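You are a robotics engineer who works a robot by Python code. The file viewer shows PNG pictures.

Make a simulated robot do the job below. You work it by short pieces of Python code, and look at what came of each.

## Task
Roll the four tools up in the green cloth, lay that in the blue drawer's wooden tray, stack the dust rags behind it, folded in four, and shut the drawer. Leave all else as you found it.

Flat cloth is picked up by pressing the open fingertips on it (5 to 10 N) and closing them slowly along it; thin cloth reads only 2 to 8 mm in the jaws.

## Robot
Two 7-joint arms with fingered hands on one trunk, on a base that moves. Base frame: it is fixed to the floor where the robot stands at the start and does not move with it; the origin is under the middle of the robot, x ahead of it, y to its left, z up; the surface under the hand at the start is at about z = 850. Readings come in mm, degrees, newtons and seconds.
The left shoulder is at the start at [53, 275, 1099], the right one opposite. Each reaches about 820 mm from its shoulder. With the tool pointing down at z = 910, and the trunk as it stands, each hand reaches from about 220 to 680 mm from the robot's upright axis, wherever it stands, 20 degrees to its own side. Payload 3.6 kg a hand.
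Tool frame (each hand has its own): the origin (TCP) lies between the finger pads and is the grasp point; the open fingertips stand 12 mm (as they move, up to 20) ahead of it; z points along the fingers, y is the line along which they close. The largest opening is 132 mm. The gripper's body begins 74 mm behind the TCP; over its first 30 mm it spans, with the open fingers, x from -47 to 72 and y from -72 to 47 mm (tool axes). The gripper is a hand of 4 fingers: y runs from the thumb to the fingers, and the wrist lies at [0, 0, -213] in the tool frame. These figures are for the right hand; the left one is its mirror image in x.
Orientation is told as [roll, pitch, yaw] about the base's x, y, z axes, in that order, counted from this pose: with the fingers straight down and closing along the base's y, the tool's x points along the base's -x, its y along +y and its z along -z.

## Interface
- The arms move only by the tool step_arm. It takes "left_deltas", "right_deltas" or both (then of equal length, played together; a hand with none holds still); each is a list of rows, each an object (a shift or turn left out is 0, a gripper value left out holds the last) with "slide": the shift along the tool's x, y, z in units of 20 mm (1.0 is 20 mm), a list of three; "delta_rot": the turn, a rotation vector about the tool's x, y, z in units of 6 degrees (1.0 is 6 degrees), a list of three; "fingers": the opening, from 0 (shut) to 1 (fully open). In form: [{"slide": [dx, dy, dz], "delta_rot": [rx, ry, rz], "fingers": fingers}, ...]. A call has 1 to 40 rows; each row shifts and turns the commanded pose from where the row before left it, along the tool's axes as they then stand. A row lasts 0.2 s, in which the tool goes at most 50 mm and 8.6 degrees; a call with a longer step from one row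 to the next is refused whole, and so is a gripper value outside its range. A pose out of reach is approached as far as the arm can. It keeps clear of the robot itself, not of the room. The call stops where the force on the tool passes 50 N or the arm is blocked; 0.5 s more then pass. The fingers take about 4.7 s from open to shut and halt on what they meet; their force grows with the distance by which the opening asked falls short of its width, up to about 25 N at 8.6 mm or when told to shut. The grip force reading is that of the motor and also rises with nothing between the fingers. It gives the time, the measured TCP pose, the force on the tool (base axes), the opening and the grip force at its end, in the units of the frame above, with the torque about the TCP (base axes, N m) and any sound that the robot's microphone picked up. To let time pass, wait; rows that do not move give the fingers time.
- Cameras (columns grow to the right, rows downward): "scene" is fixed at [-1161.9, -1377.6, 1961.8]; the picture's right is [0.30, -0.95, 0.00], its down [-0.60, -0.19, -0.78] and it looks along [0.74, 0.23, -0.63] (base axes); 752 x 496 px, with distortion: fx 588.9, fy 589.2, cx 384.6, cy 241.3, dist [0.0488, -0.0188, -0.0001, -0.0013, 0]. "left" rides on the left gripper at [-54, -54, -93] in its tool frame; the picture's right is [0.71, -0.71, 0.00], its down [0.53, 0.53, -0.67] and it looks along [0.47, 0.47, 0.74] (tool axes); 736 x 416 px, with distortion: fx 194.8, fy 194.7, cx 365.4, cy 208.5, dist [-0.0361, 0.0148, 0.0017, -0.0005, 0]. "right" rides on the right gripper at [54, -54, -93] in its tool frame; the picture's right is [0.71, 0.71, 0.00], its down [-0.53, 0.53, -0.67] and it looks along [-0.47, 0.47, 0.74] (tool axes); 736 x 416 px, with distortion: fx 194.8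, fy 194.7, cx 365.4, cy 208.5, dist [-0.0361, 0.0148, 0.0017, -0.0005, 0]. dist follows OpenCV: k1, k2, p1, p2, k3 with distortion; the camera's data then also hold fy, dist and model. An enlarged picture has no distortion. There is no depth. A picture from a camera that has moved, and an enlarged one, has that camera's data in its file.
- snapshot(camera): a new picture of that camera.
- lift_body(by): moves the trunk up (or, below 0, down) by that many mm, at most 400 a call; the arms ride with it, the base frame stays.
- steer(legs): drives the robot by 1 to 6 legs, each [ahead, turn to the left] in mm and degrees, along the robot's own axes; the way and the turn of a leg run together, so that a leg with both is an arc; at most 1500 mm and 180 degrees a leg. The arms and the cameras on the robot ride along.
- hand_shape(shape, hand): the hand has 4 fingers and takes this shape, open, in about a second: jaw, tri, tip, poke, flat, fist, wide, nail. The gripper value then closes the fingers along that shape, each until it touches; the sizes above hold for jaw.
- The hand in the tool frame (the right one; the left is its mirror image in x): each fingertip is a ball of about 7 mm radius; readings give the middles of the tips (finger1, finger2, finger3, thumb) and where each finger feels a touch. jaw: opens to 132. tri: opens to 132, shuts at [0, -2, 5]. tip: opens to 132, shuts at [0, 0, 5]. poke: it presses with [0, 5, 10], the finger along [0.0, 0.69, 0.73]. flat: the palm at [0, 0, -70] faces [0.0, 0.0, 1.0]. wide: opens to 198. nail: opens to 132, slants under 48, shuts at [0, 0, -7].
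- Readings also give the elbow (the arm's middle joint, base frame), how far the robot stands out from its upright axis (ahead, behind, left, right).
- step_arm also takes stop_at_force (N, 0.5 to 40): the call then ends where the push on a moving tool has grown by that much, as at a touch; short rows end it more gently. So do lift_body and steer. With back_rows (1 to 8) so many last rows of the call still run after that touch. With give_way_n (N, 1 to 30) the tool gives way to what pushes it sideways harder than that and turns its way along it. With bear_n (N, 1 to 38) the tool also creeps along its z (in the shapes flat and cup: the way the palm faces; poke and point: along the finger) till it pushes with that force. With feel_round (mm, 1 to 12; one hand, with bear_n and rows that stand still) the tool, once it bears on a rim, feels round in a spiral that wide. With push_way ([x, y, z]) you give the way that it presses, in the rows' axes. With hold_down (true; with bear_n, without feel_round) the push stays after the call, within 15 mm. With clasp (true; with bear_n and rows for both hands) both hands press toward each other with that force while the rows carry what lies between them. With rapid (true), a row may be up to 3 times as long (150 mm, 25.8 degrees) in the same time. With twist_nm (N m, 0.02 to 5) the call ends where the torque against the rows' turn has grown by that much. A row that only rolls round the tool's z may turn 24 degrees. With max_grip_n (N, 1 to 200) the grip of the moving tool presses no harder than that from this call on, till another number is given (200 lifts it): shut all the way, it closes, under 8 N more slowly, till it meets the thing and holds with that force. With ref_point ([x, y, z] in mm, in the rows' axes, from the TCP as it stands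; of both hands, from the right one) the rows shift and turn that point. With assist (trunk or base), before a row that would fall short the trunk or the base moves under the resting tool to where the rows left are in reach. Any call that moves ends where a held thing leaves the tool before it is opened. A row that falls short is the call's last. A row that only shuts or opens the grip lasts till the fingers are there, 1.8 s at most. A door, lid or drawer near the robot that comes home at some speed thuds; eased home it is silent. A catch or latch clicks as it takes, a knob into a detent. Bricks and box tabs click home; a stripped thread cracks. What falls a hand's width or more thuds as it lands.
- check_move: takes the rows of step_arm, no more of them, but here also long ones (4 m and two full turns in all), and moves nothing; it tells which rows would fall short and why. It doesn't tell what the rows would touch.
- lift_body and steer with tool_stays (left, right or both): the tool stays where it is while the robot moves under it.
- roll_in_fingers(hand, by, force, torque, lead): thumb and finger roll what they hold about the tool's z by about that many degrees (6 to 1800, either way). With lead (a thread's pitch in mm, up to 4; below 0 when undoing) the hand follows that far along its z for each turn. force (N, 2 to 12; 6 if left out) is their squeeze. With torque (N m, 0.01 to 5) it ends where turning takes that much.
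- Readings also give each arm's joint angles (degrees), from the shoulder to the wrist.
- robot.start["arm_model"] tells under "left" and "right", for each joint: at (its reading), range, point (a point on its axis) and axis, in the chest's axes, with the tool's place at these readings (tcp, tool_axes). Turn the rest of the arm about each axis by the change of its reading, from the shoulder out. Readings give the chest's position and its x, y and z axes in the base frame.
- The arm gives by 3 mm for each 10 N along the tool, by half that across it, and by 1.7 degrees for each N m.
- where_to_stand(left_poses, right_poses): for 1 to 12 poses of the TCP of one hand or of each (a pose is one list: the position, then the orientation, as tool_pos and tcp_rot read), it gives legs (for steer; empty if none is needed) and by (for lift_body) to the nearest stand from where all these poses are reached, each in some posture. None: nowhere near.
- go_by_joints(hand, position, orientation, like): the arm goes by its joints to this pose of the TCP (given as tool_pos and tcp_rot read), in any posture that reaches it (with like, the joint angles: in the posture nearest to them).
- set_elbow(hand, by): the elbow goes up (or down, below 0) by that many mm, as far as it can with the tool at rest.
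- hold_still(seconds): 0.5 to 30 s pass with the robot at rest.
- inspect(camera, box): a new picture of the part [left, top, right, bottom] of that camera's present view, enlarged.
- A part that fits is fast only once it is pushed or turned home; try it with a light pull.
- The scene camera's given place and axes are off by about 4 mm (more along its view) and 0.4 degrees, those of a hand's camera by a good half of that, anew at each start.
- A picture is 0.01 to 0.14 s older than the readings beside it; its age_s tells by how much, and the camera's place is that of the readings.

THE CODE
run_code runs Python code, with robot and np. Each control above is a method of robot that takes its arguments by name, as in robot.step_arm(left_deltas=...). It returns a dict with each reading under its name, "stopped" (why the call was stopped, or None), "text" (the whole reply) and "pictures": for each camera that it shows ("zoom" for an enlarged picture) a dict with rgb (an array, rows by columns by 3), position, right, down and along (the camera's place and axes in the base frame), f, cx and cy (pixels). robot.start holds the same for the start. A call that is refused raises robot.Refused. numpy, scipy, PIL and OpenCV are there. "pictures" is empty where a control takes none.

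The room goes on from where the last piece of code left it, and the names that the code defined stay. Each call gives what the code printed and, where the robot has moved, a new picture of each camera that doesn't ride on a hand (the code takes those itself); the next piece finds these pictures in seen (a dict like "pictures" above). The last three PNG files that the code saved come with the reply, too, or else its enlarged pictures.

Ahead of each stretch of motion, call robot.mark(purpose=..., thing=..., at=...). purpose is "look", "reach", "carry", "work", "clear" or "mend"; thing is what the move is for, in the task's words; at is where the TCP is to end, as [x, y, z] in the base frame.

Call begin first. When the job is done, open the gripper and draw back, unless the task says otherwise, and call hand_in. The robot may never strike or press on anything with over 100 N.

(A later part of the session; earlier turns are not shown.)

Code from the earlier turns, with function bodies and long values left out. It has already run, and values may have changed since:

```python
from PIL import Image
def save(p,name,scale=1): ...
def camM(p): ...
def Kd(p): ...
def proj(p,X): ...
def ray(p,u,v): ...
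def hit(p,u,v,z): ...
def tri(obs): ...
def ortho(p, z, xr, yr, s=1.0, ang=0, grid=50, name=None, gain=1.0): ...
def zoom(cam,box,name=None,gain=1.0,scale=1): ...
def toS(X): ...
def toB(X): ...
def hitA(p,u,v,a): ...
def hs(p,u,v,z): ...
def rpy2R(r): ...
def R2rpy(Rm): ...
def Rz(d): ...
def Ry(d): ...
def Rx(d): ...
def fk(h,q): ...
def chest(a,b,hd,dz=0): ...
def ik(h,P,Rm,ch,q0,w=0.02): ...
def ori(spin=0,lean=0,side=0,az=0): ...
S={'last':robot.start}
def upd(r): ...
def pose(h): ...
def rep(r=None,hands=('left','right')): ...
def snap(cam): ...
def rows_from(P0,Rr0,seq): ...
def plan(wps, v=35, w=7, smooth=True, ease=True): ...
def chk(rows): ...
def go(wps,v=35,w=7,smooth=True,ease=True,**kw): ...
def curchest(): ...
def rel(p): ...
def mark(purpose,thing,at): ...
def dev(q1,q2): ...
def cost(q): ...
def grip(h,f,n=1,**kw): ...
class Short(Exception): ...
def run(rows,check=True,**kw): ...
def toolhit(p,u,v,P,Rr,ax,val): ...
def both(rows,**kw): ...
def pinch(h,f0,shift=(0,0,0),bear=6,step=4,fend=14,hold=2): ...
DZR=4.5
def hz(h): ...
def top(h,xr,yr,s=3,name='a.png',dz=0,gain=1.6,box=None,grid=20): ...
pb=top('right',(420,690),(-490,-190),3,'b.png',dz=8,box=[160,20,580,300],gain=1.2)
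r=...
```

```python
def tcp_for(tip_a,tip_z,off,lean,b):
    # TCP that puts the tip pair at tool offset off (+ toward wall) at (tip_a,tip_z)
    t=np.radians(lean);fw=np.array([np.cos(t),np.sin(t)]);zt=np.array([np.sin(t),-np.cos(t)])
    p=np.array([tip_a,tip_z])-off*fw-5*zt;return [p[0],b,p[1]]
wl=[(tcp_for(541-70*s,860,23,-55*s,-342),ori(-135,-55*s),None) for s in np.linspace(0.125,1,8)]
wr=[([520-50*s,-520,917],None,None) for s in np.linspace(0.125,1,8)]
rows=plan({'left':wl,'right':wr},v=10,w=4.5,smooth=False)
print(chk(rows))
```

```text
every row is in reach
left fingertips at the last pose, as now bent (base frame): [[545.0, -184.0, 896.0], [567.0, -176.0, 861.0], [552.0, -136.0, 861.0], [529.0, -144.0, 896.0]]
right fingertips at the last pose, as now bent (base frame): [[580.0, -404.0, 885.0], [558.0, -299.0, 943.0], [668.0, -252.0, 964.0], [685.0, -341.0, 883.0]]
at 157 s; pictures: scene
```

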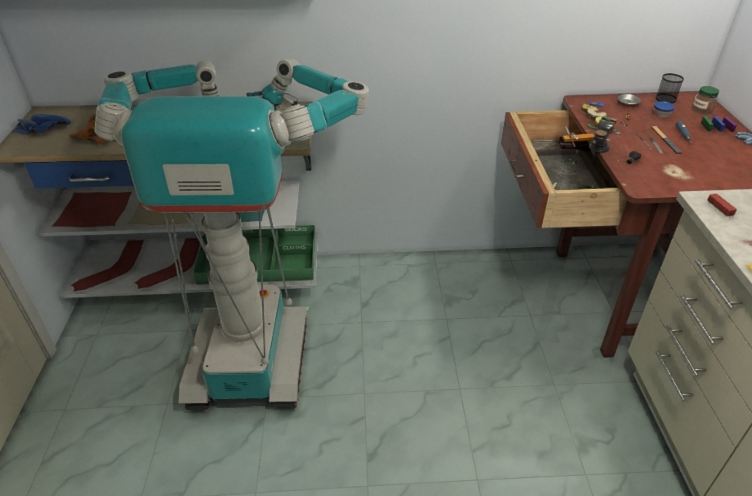

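```python
mark('work','green cloth roll',wl[-1][0])
r=go({'left':wl},v=10,w=4.5,smooth=False);rep(hands=['left']);print(r['left_fingertips'])
def side(name='b.png',box=[290,150,500,290],gain=1.5):
    p=zoom('right',box);im=np.clip(p['rgb'][::-1,::-1].astype(float)*gain,0,255).astype(np.uint8);Image.fromarray(im).resize((1104,624),Image.LANCZOS).save(name);return p
side(box=[320,150,530,290])
pa=top('left',(380,650),(-490,-190),3,'a.png',dz=12,box=[160,20,580,300]);save(pa,'c.png',1.5)
```

```text
t 159.4 stopped stopped in row 11 (left hand): the held thing left the tool; the commanded pose is now the measured one
left [ 473.5 -342.1  879.2] rpyS [ -33.   -28.8 -126.2] F [0.9 0.  0.5] w 50.8 g 0.1 q [  86   28  -76   65  124 -107   15] elb [ 433. -119. 1069.]
base [  55.5 -417.3] -2.1 chest z 1077.9
[[-31.0, -0.3, 4.8], [0.1, 32.5, 4.6], [32.3, 0.0, 5.1], [-0.1, -32.0, 5.2]]
at 161 s; pictures: scene, b.png, a.png, c.png
```

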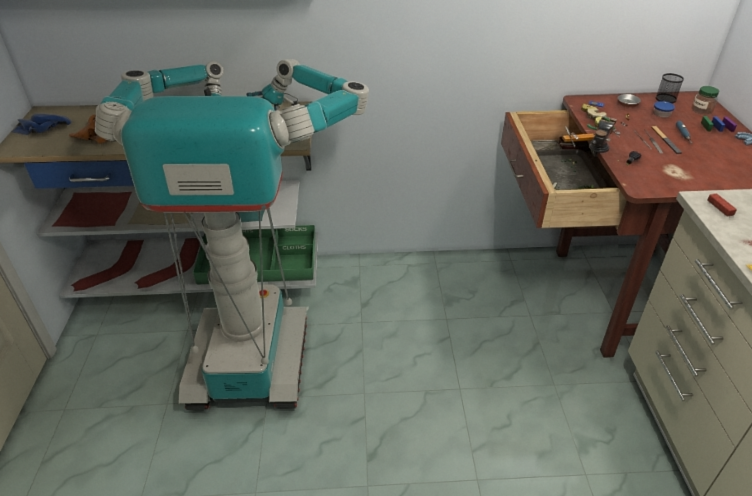

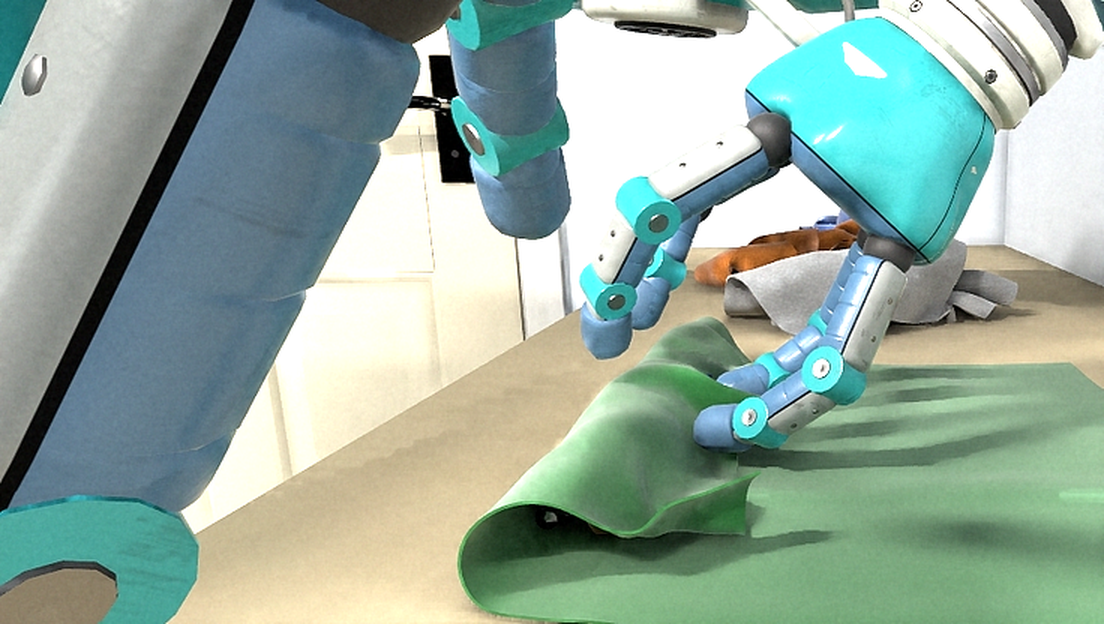

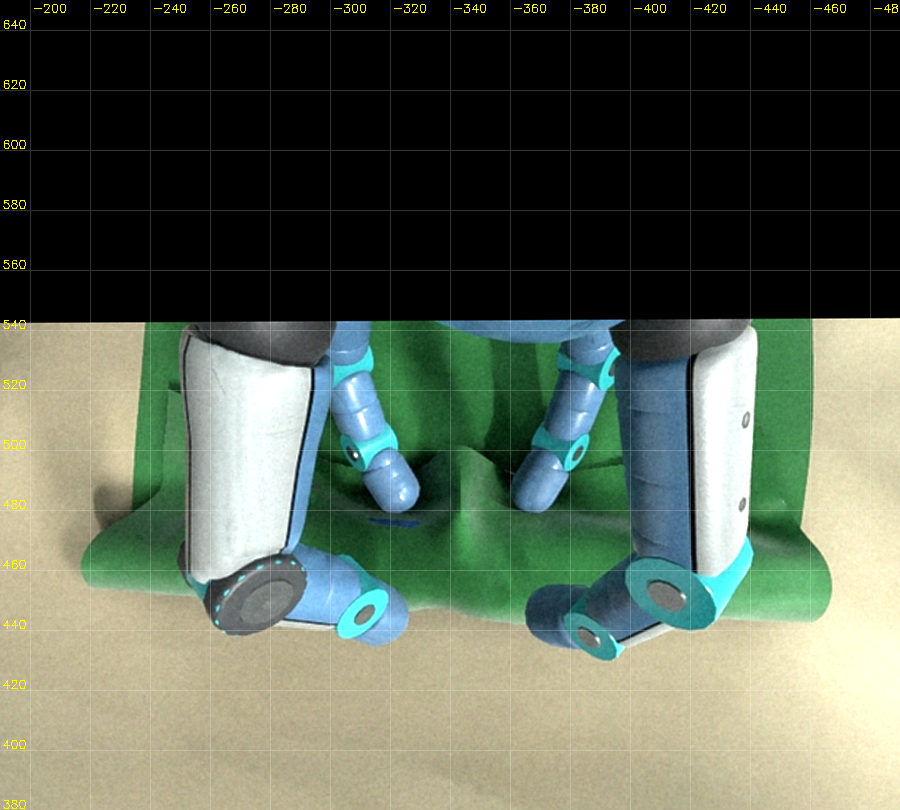

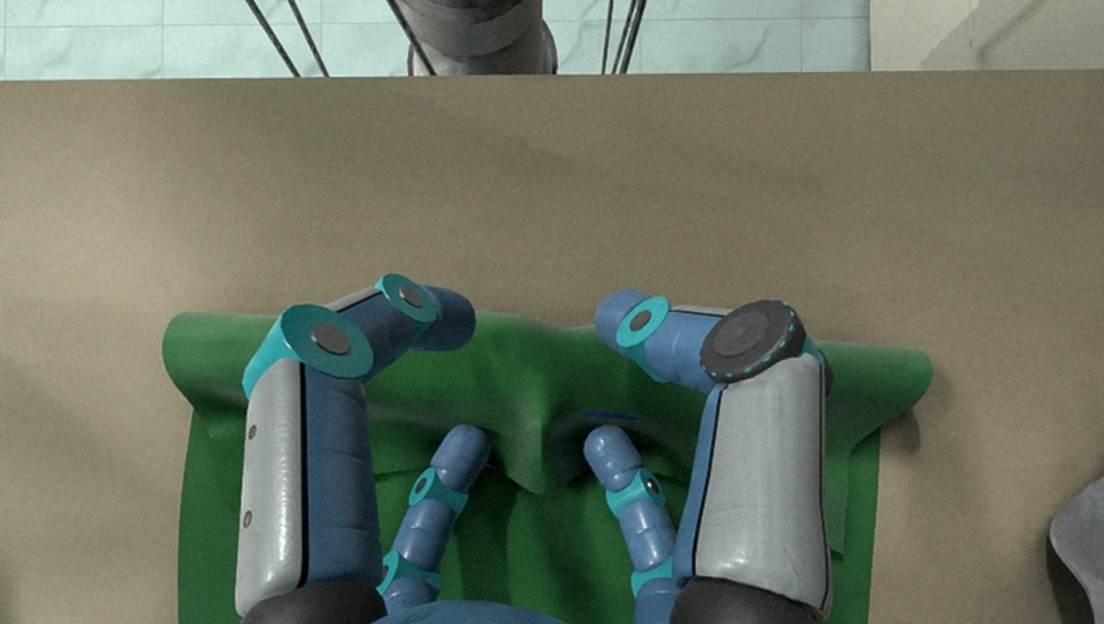

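```python
off=(108/2+7)*0.7071
mark('work','green cloth roll',tcp_for(520,874,-off,6,-342))
wl=[([478,-342,890],ori(-135,-33),70),([484,-342,897],ori(-135,-8),108),(tcp_for(444,888,-off,6,-342),ori(-135,6),108),(tcp_for(446,878,-off,6,-342),None,108)]
r=go({'left':wl},v=8,w=5);rep(hands=['left']);print(r['left_fingertips'])
side(box=[320,150,530,290])
pa=top('left',(400,650),(-490,-190),3,'a.png',dz=12,box=[160,20,580,300])
```

```text
t 164.2 stopped None
left [ 488.1 -342.1  887. ] rpyS [   4.6    4.2 -134.7] F [ 0.6 -0.3  0.1] w 105.1 g 0.0 q [ 94  42 -79 109  89 -82  43] elb [ 421.  -57. 1133.]
base [  55.4 -417.3] -2.1 chest z 1076.9
[[-60.3, 0.1, 4.4], [0.0, 61.1, 5.0], [60.9, 0.6, 4.8], [-0.2, -60.6, 4.8]]
at 164 s; pictures: scene, b.png, a.png
```

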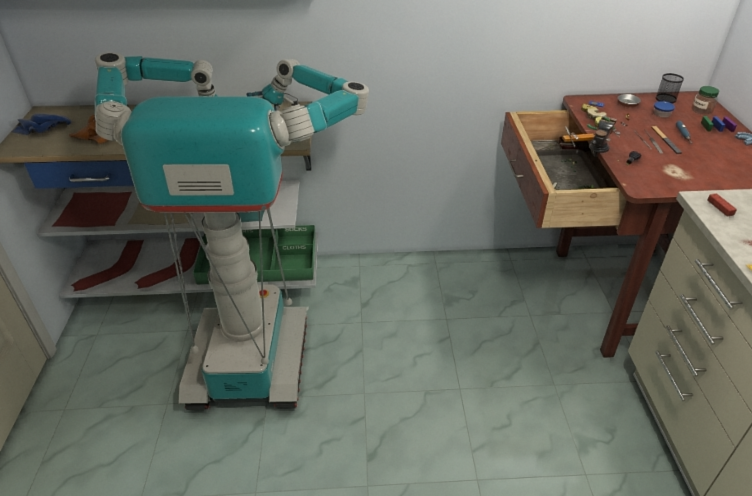

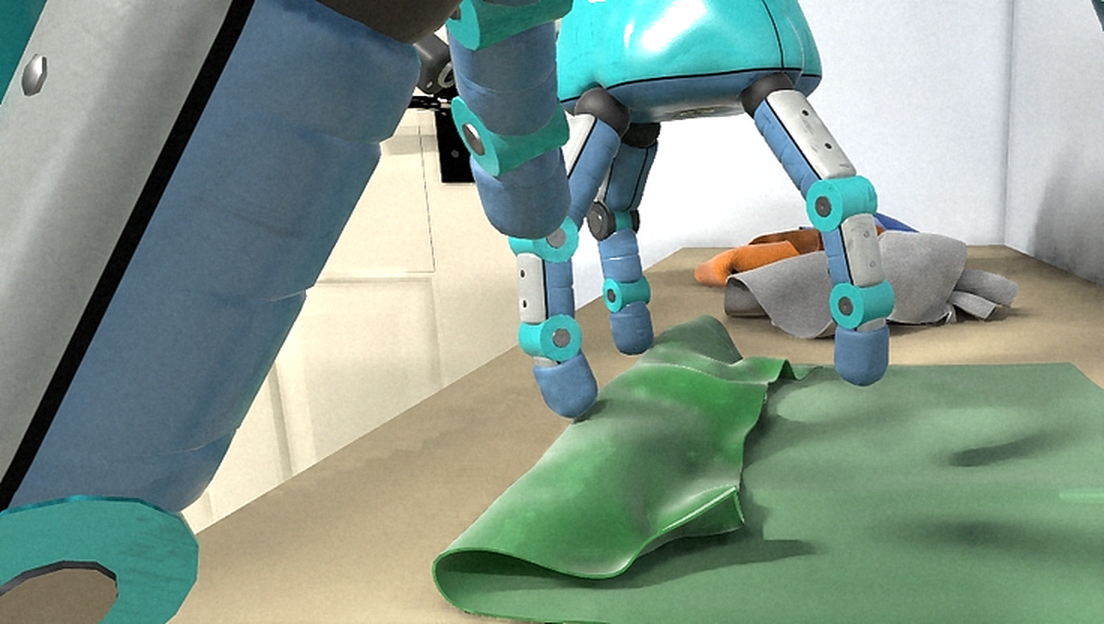

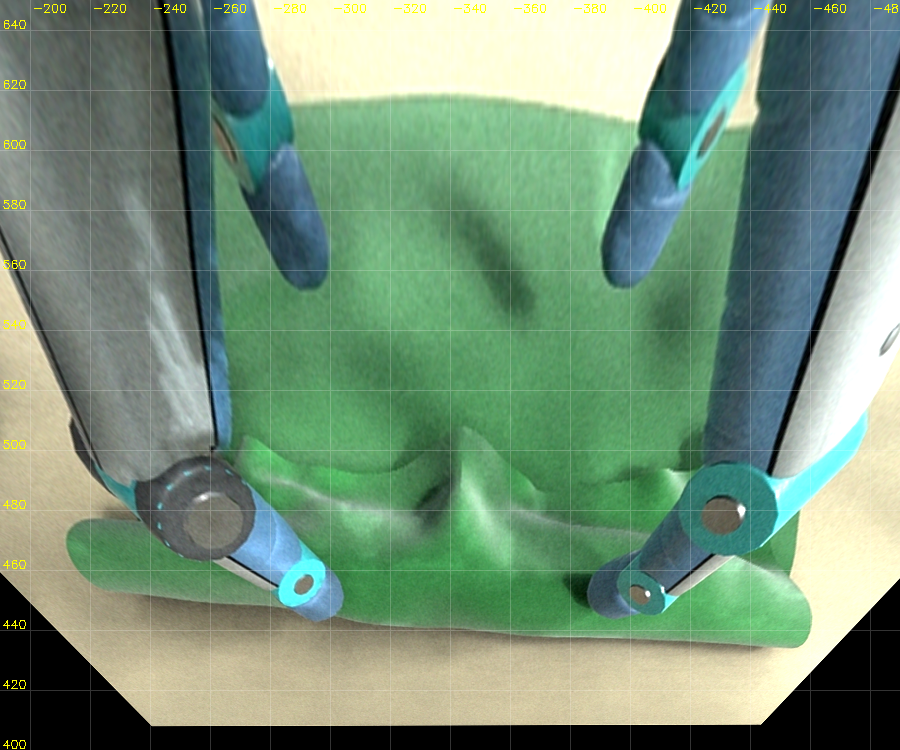

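```python
r=go({'left':[(tcp_for(450,874,-off,6,-342),ori(-135,6,0,-4),None)]},v=3,w=2,ease=False,stop_at_force=2.5);rep(hands=['left'])
def push(h,d,n,bear,**kw):
    P,Rr=pose(h);s=(Rr.T@toB(np.array(d,float))/n/20).tolist()
    return upd(robot.step_arm(**{h+'_deltas':[{}]*2+[{'slide':s}]*n},bear_n=bear,push_way=(Rr.T@np.array([0,0,-1.])).tolist(),**kw))
r=push('left',[25,0,0],10,3);rep(hands=['left']);print(r['left_fingertips'])
side(box=[320,150,530,290])
pa=top('left',(400,650),(-490,-190),3,'a.png',dz=12,box=[160,20,580,300])
```

```text
t 165.2 stopped None
left [ 492.  -342.2  884. ] rpyS [   4.1    4.3 -139. ] F [ 0.3 -0.4  0.4] w 105.1 g 0.1 q [ 93  42 -80 108  89 -82  38] elb [ 422.  -57. 1131.]
base [  55.5 -417.3] -2.1 chest z 1076.9
t 168.3 stopped None
left [ 516.8 -341.6  876.4] rpyS [   4.1    4.1 -139. ] F [-0.3 -0.7  2.1] w 108.4 g 0.1 q [ 92  41 -80 102  88 -82  33] elb [ 423.  -61. 1123.]
base [  55.5 -417.3] -2.1 chest z 1076.9
left_touch [[-64.5, 2.5, 12.0], None, None, None]
[[-61.2, 0.3, 5.6], [0.0, 61.1, 5.0], [60.9, 0.6, 4.8], [-0.2, -60.6, 4.8]]
at 169 s; pictures: scene, b.png, a.png
```

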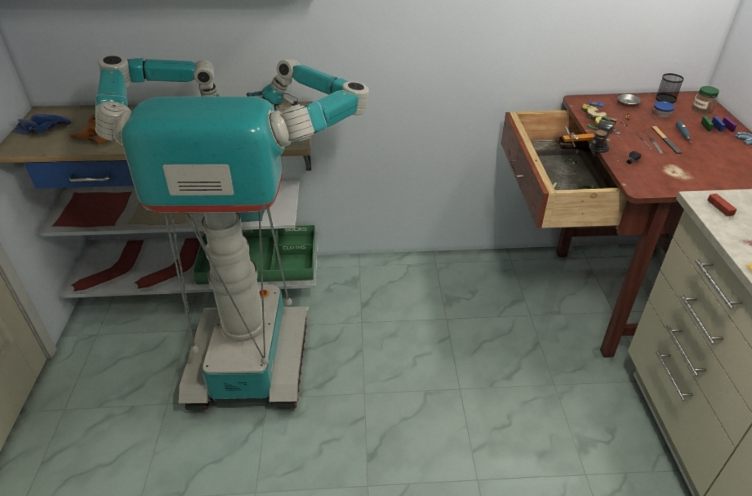

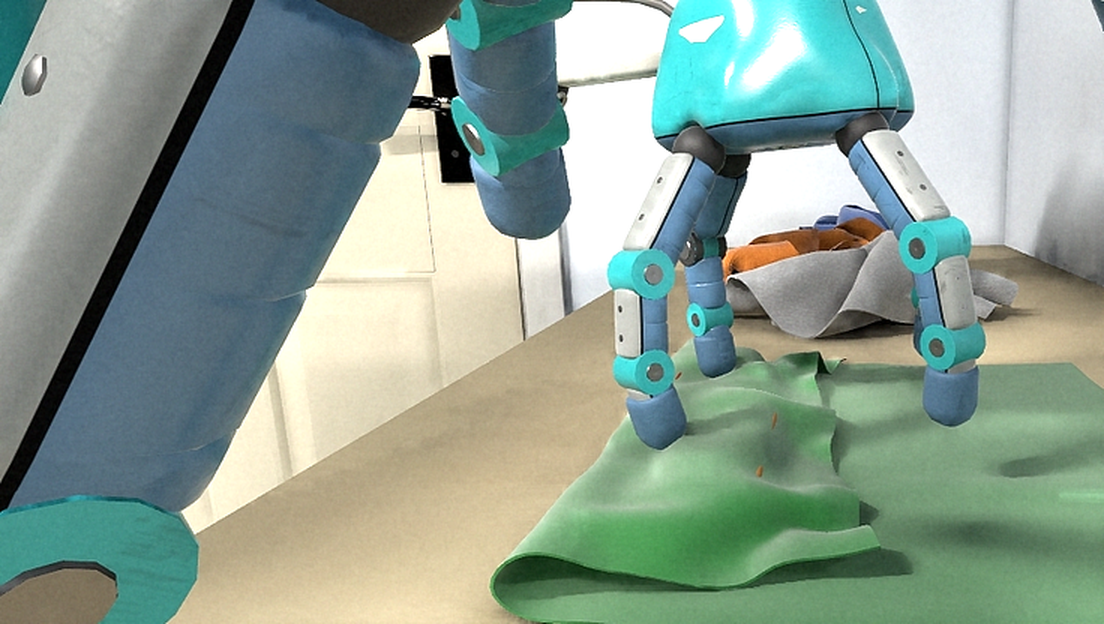

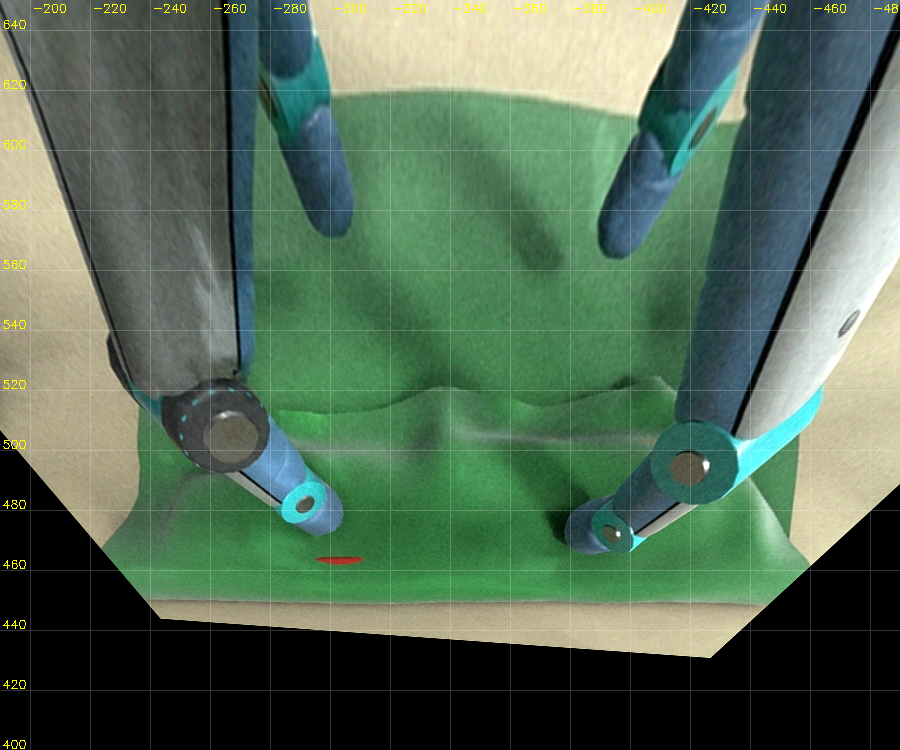

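```python
mark('mend','green cloth roll',[466,-342,864])
r=go({'left':[([512,-342,888],ori(-137,3),100),([482,-342,886],ori(-135,0),94),([477,-342,874],None,94),([477,-342,864],None,94)]},v=[6,10,8,5],w=4)
r=go({'left':[([474,-342,864],None,82),([470,-342,864],None,70),([467,-342,864],None,60),([464,-342,864],None,50)]},v=2.5,ease=False,smooth=False,max_grip_n=7);rep(hands=['left']);print(r['left_fingertips'])
side(box=[320,150,530,290])
pa=top('left',(400,650),(-490,-190),3,'a.png',dz=12,box=[160,20,580,300])
```

```text
t 174.2 stopped None
left [ 462.7 -341.3  871.2] rpyS [   0.9    2.  -136.8] F [-0.8  3.1 16. ] w 47.9 g 4.8 q [ 91  41 -79 110  91 -84  43] elb [ 423.  -58. 1120.]
base [  55.4 -417.3] -2.1 chest z 1076.9
left_touch [None, None, None, [-4.2, -28.3, 8.6]]
[[-21.3, -0.7, 2.8], [-0.4, 23.3, 1.6], [22.7, -0.2, 3.0], [0.4, -28.0, 2.0]]
at 176 s; pictures: scene, b.png, a.png
```

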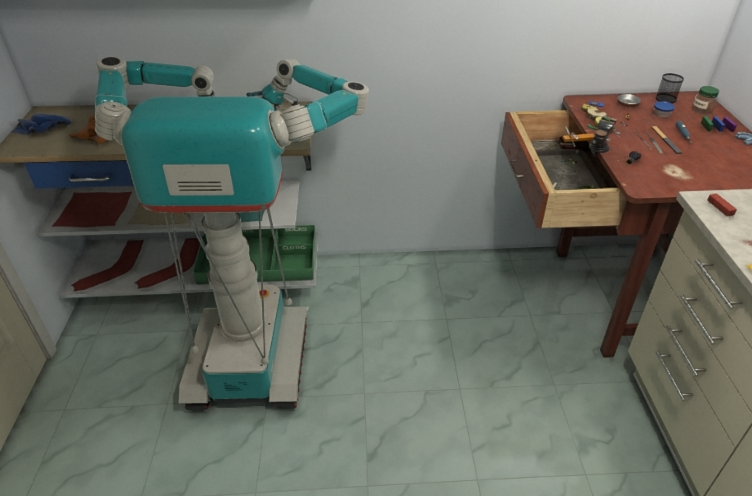

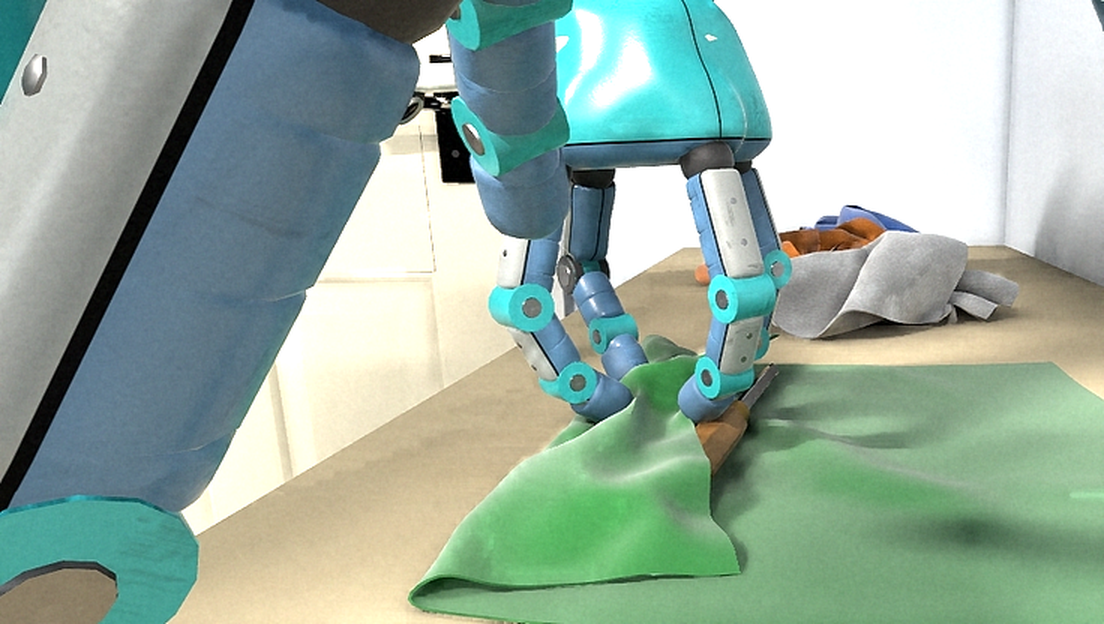

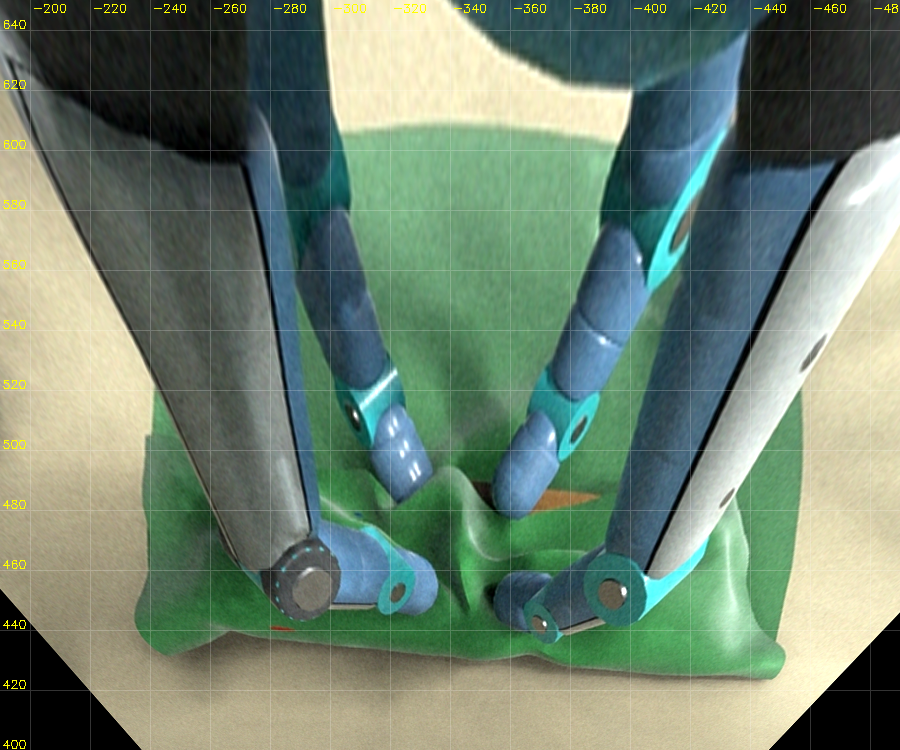

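```python
def delta(h,ds,fs=None,**kw):
    P,Rr=pose(h);rows=[]
    for i,d in enumerate(ds):
        row={'slide':(Rr.T@toB(np.array(d,float))/20).tolist()}
        if fs is not None and fs[i] is not None: row['fingers']=fs[i]/132
        rows.append(row)
    return upd(robot.step_arm(**{h+'_deltas':rows},**kw))
r=delta('left',[[0,0,4],[0,0,3],[2,0,1],[3,0,0],[3,0,0],[3,0,0],[3,0,0],[2,0,6],[0,0,14],[0,0,14]],[50,50,56,62,68,74,80,80,80,80]);rep(hands=['left'])
side(box=[320,150,530,290])
pa=top('left',(400,650),(-490,-190),3,'a.png',dz=10,box=[160,20,580,300]);save(pa,'c.png',1.5)
```

```text
t 179.1 stopped None
left [ 479.6 -341.6  906.7] rpyS [   1.8    1.9 -136.7] F [0.5 0.  0.3] w 80.6 g 0.0 q [ 94  42 -76 108  94 -86  40] elb [ 421.  -57. 1137.]
base [  55.5 -417.3] -2.1 chest z 1076.9
at 179 s; pictures: scene, b.png, a.png, c.png
```

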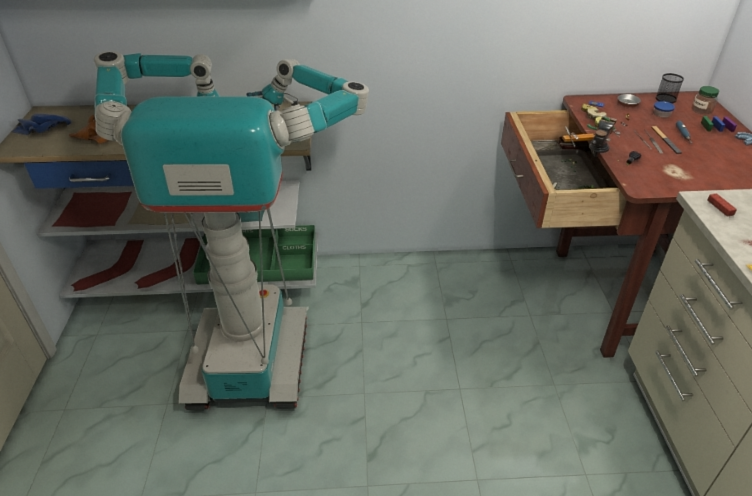

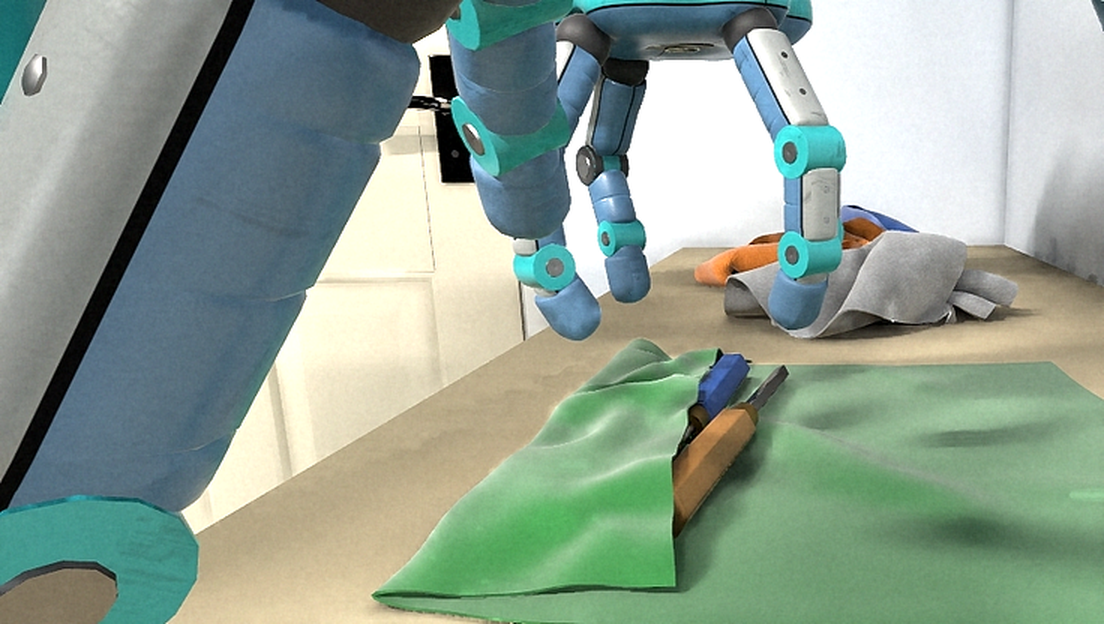

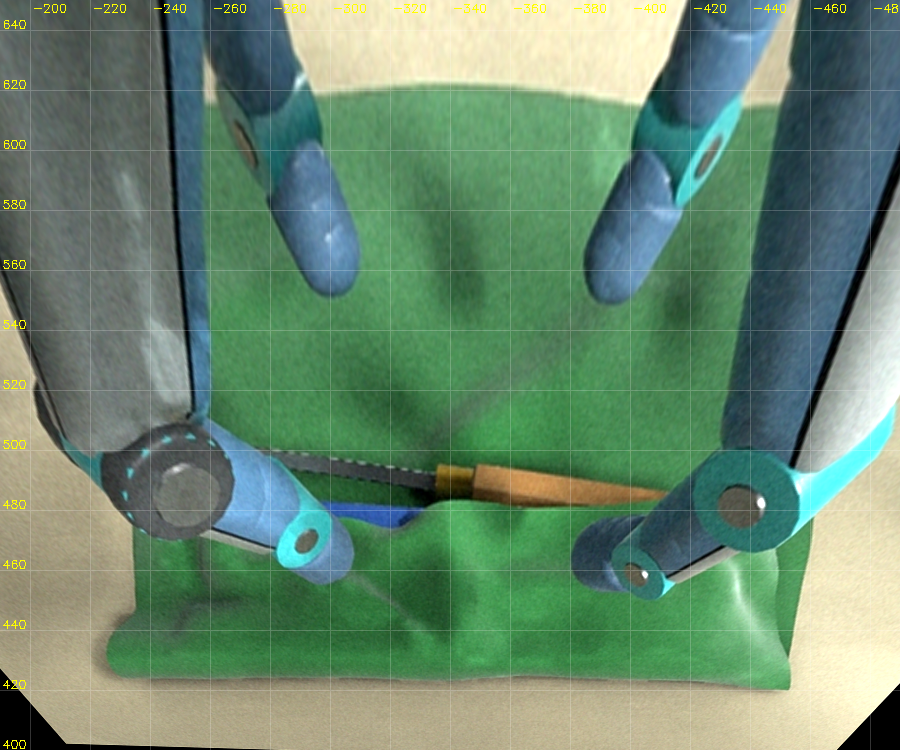

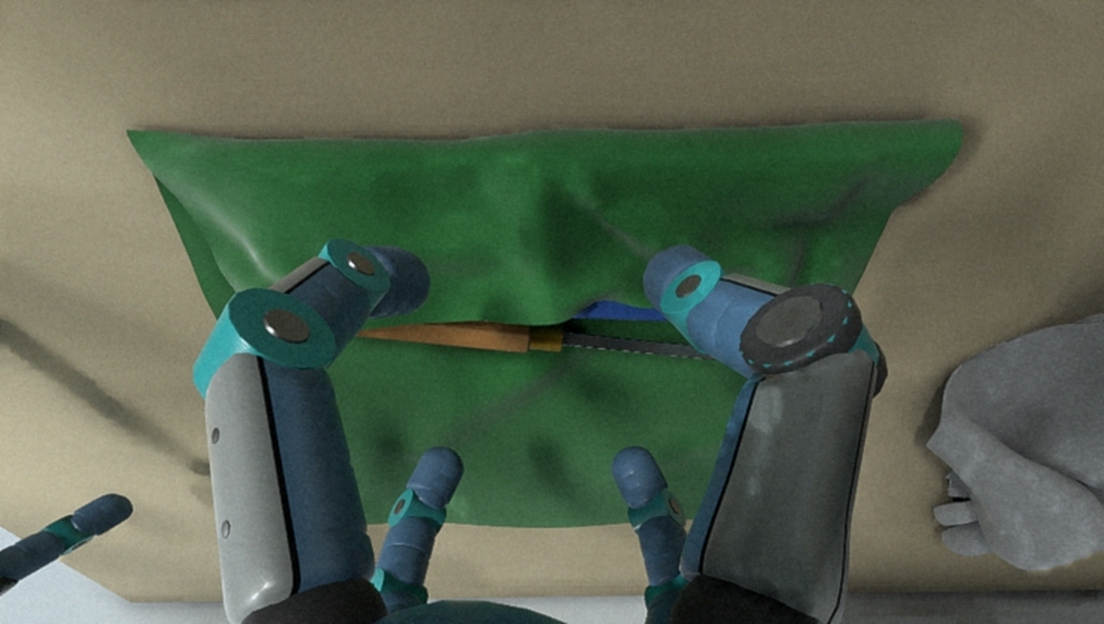

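```python
mark('reach','green cloth',[618,-256,863])
r=upd(robot.hand_shape(shape='tip',hand='left'))
r=go({'left':[([590,-250,915],ori(180,0),40),([612,-252,885],None,40)],'right':[([590,-440,920],ori(0,0),40),([612,-430,889],None,40)]},v=[9,8],w=4);rep()
pa=top('left',(520,700),(-400,-180),3.5,'a.png');pb=top('right',(520,700),(-500,-280),3.5,'b.png',gain=1.2)
```

```text
t 184.9 stopped None
left [ 611.6 -251.8  884.8] rpyS [ -0.1   0.2 179.9] F [ 0.5 -0.2  0.4] w 40.3 g 0.2 q [ 88  45 -76  79  94 -87 -36] elb [ 416.  -37. 1111.]
right [ 611.4 -429.7  889.1] rpyS [-0.2  0.2 -0. ] F [0.5 0.1 0.3] w 41.0 g 0.1 q [ 96  12 -73  47  91 -90 -38] elb [ 411. -638. 1103.]
base [  55.4 -417.3] -2.1 chest z 1077.5
at 185 s; pictures: scene, a.png, b.png
```

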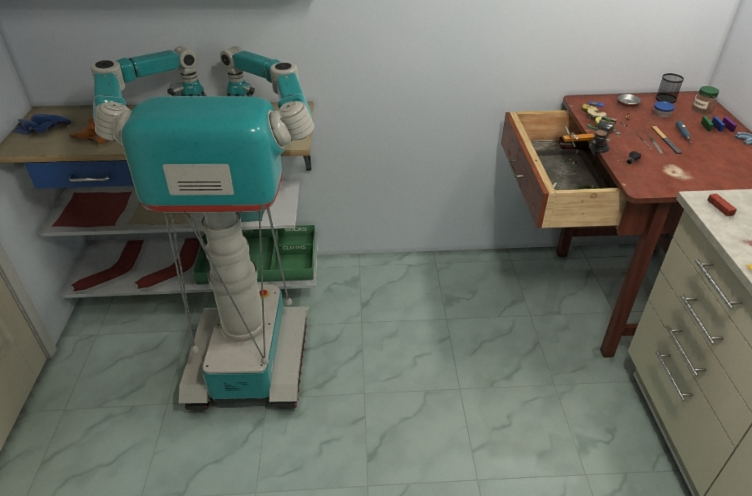

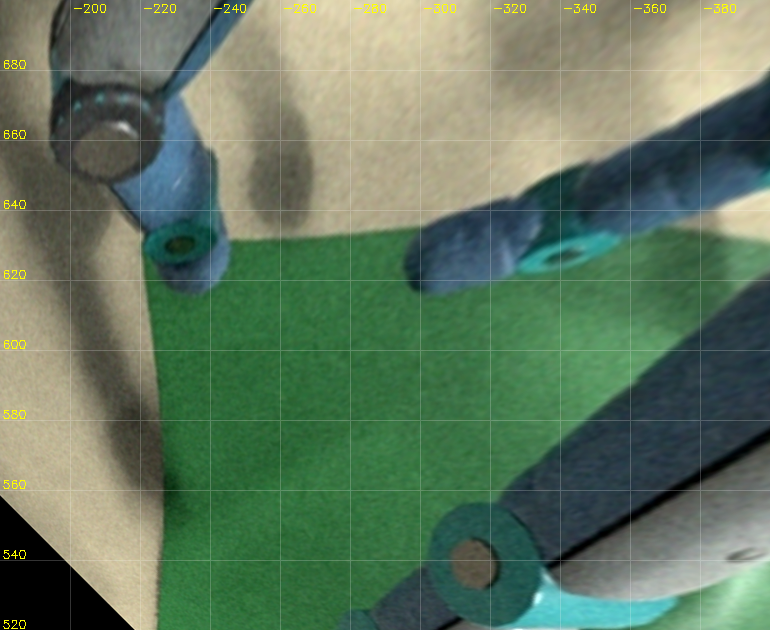

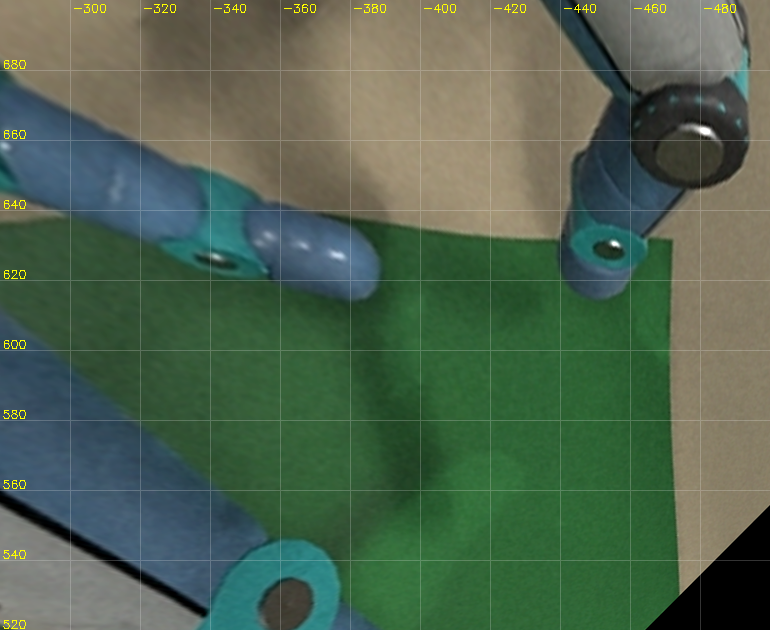

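```python
r=go({'left':[([623,-253,863],None,40)],'right':[([623,-440,867],None,40)]},v=8)
r=both([{}]*4,bear_n=7)
r=both([{'slide':[0,0.11,0],'fingers':f/132} for f in (36,32,28,24)],bear_n=7,max_grip_n=7);rep();print(r['left_fingertips'],r['right_fingertips'])
r=both([{'fingers':0}]+[{}],max_grip_n=15);rep();print(r['left_fingertips'],r['right_fingertips'])
mark('work','green cloth',[355,-262,868])
r=go({'left':[([620,-261,890],None,None)],'right':[([620,-432,894.5],None,None)]},v=9);rep()
zoom('left',[250,100,490,280],'a.png',2.0,1.5);zoom('right',[250,100,490,280],'b.png',1.5,1.5);
```

```text
t 189.1 stopped None
left [ 623.5 -260.9  859.3] rpyS [ -0.4   0.3 180. ] F [0.1 1.5 5.6] w 25.9 g 6.8 q [ 86  41 -76  74  91 -86 -38] elb [ 422.  -53. 1095.]
right [ 623.  -431.7  863.8] rpyS [-0.1  0.  -0.1] F [-0.3 -1.6  4. ] w 24.5 g 5.4 q [ 94   9 -74  40  90 -88 -42] elb [ 408. -624. 1088.]
base [  55.4 -417.3] -2.1 chest z 1077.6
[[-93.4, -0.2, -6.5], [-0.3, 15.0, 2.0], [93.2, -0.1, -8.0], [-0.2, -18.1, 3.5]] [[82.1, -0.5, 1.3], [-0.3, 8.7, -0.4], [-80.9, 0.2, 2.2], [0.2, -12.8, 2.5]]
t 191.3 stopped None
left [ 623.5 -263.7  859.3] rpyS [  0.    0.4 179.8] F [ 0.7 -1.5  5.3] w 0.4 g 14.7 q [ 86  40 -76  74  91 -85 -38] elb [ 423.  -54. 1095.]
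right [ 622.9 -431.4  864.3] rpyS [ 0.   0.  -0.1] F [-0.2 -0.8  4.2] w 13.0 g 15.4 q [ 94   9 -74  41  90 -88 -42] elb [ 408. -625. 1088.]
base [  55.5 -417.3] -2.1 chest z 1077.6
[[-84.7, -0.4, -0.6], [0.7, 4.8, 4.0], [85.0, -0.2, -1.5], [-0.5, -3.7, 2.8]] [[74.8, 0.5, 4.6], [0.0, 5.7, 1.1], [-81.9, 0.4, 1.9], [-0.5, -7.9, 2.0]]
t 193.4 stopped None
left [ 620.1 -259.2  887.6] rpyS [ -0.1   0.3 179.9] F [ 0.7 -0.2  0. ] w 0.0 g 14.7 q [ 88  42 -75  75  93 -88 -37] elb [ 421.  -48. 1109.]
right [ 621.1 -431.5  892.4] rpyS [ 0.1  0.  -0.1] F [-0.1  0.5 -0.3] w 13.0 g 15.0 q [ 96  10 -72  43  90 -91 -41] elb [ 409. -629. 1103.]
base [  55.5 -417.3] -2.1 chest z 1077.7
at 195 s; pictures: scene, a.png, b.png
```

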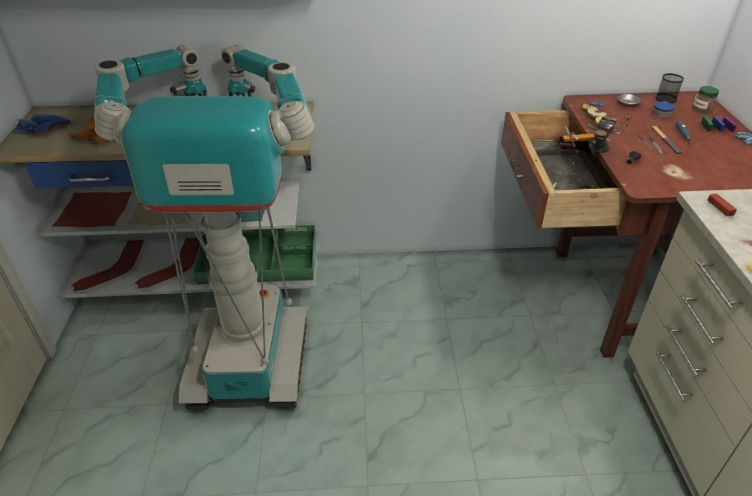

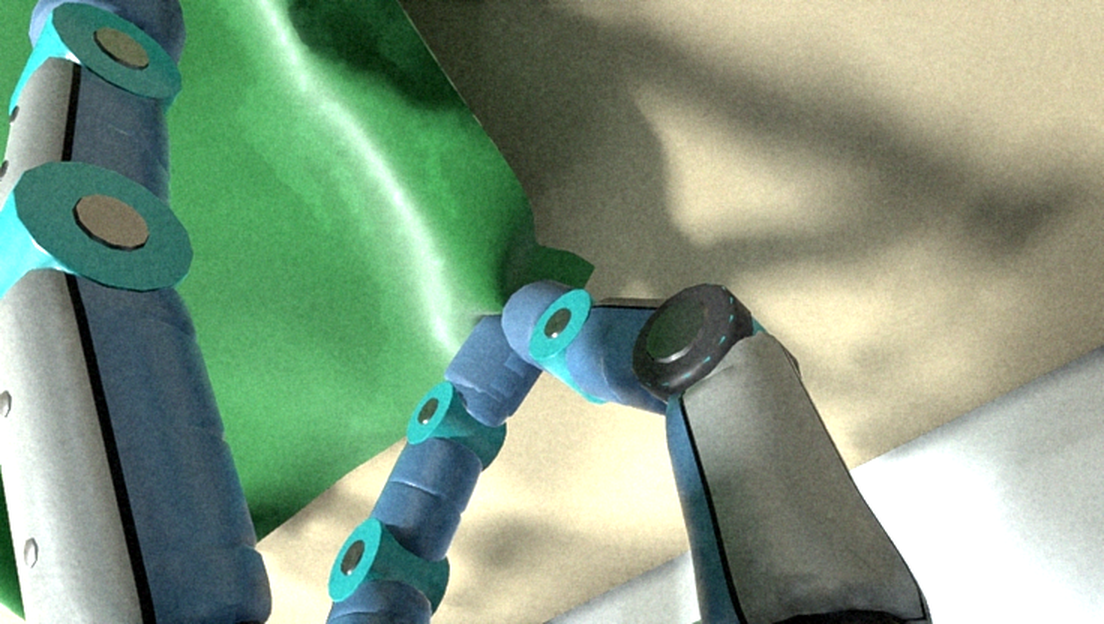

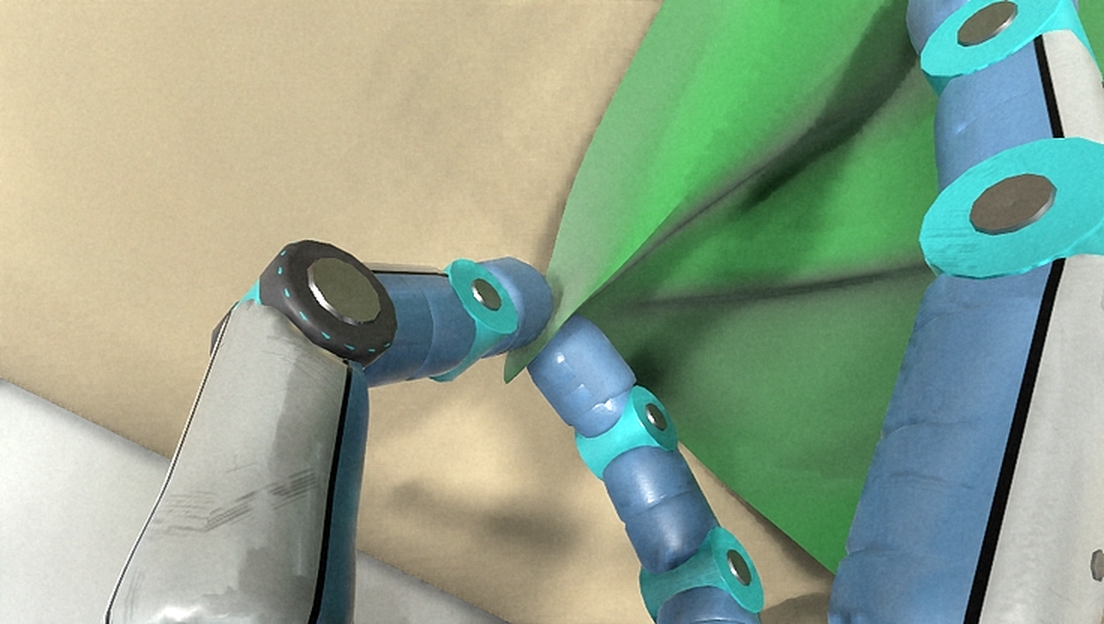

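```python
P,_=pose('left');p=snap('right');uv=proj(p,P)[0];print(uv)
save(p,'a.png',2)
p=snap('left');save(p,'b.png',2);print(S['last']['left_fingertips'])
```

```text
[481.1 284.7]
[[-75.2, -0.5, 4.0], [0.7, 4.8, 4.0], [79.1, 0.0, 3.1], [0.2, -2.4, 4.2]]
at 200 s; pictures: a.png, b.png
```

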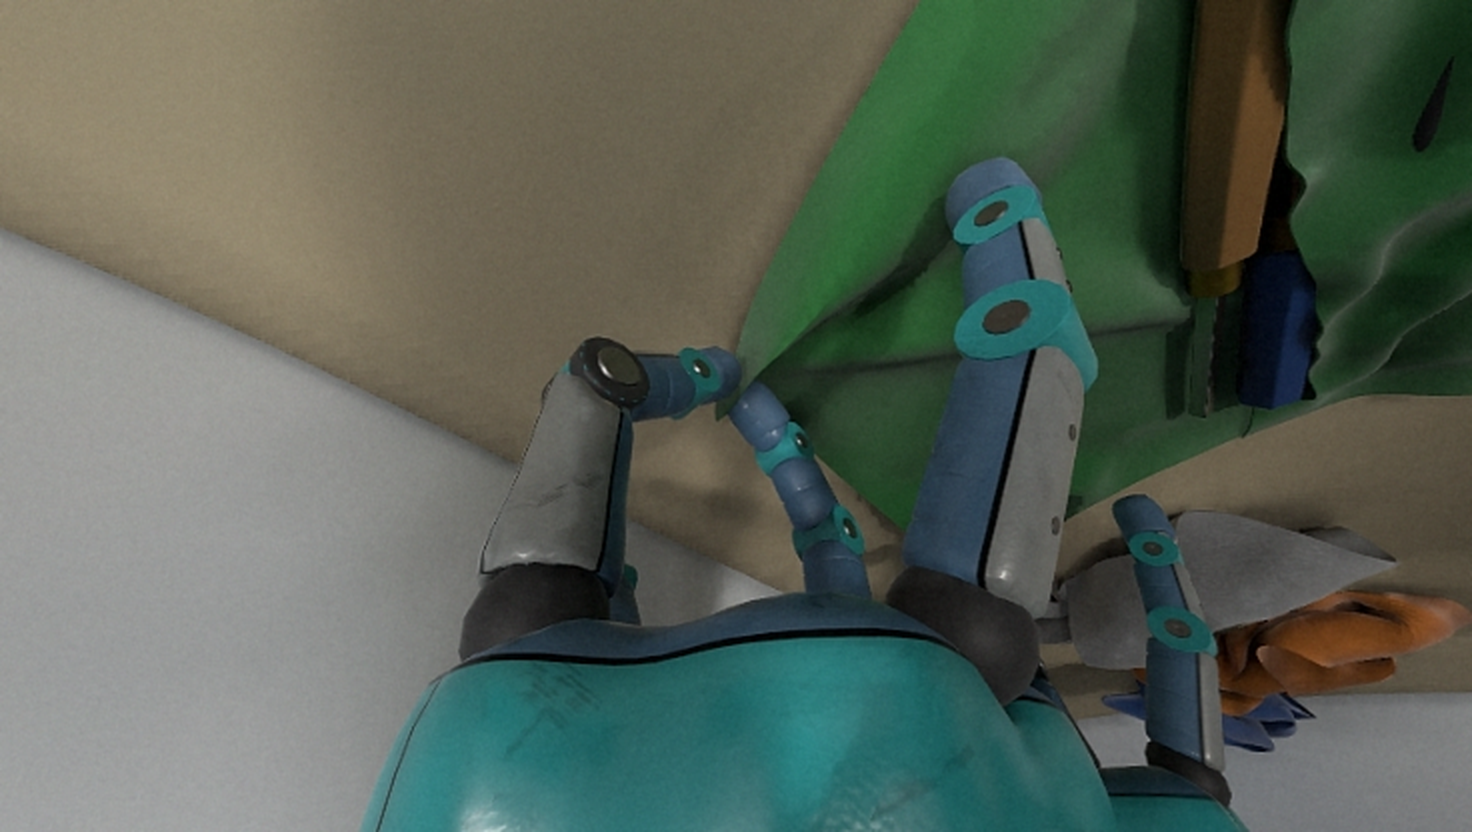

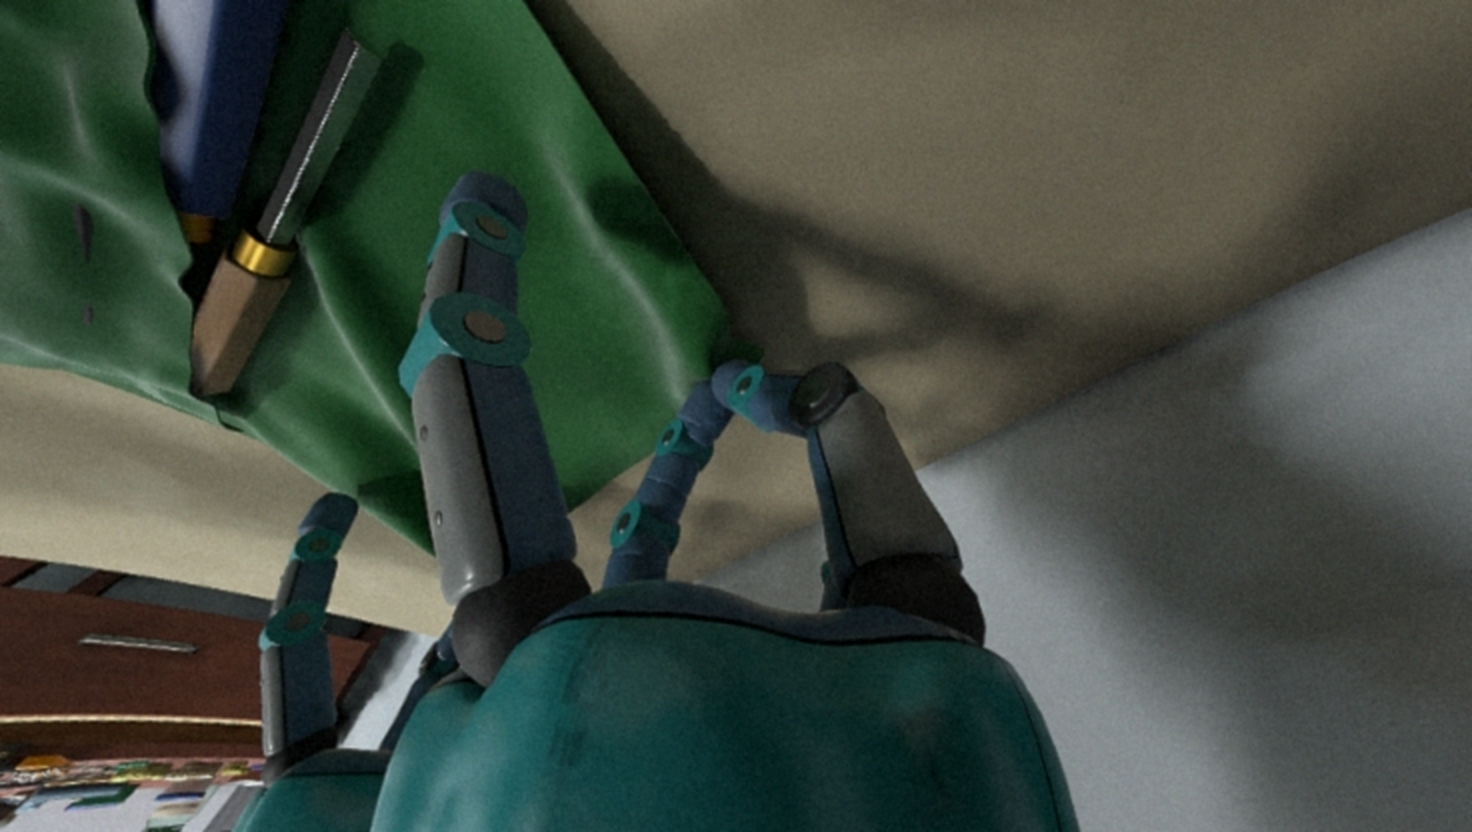

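```python
pa=top('left',(520,700),(-400,-180),4,'a.png',box=[250,100,490,280],gain=2)
```

```text
at 203 s; pictures: a.png
```

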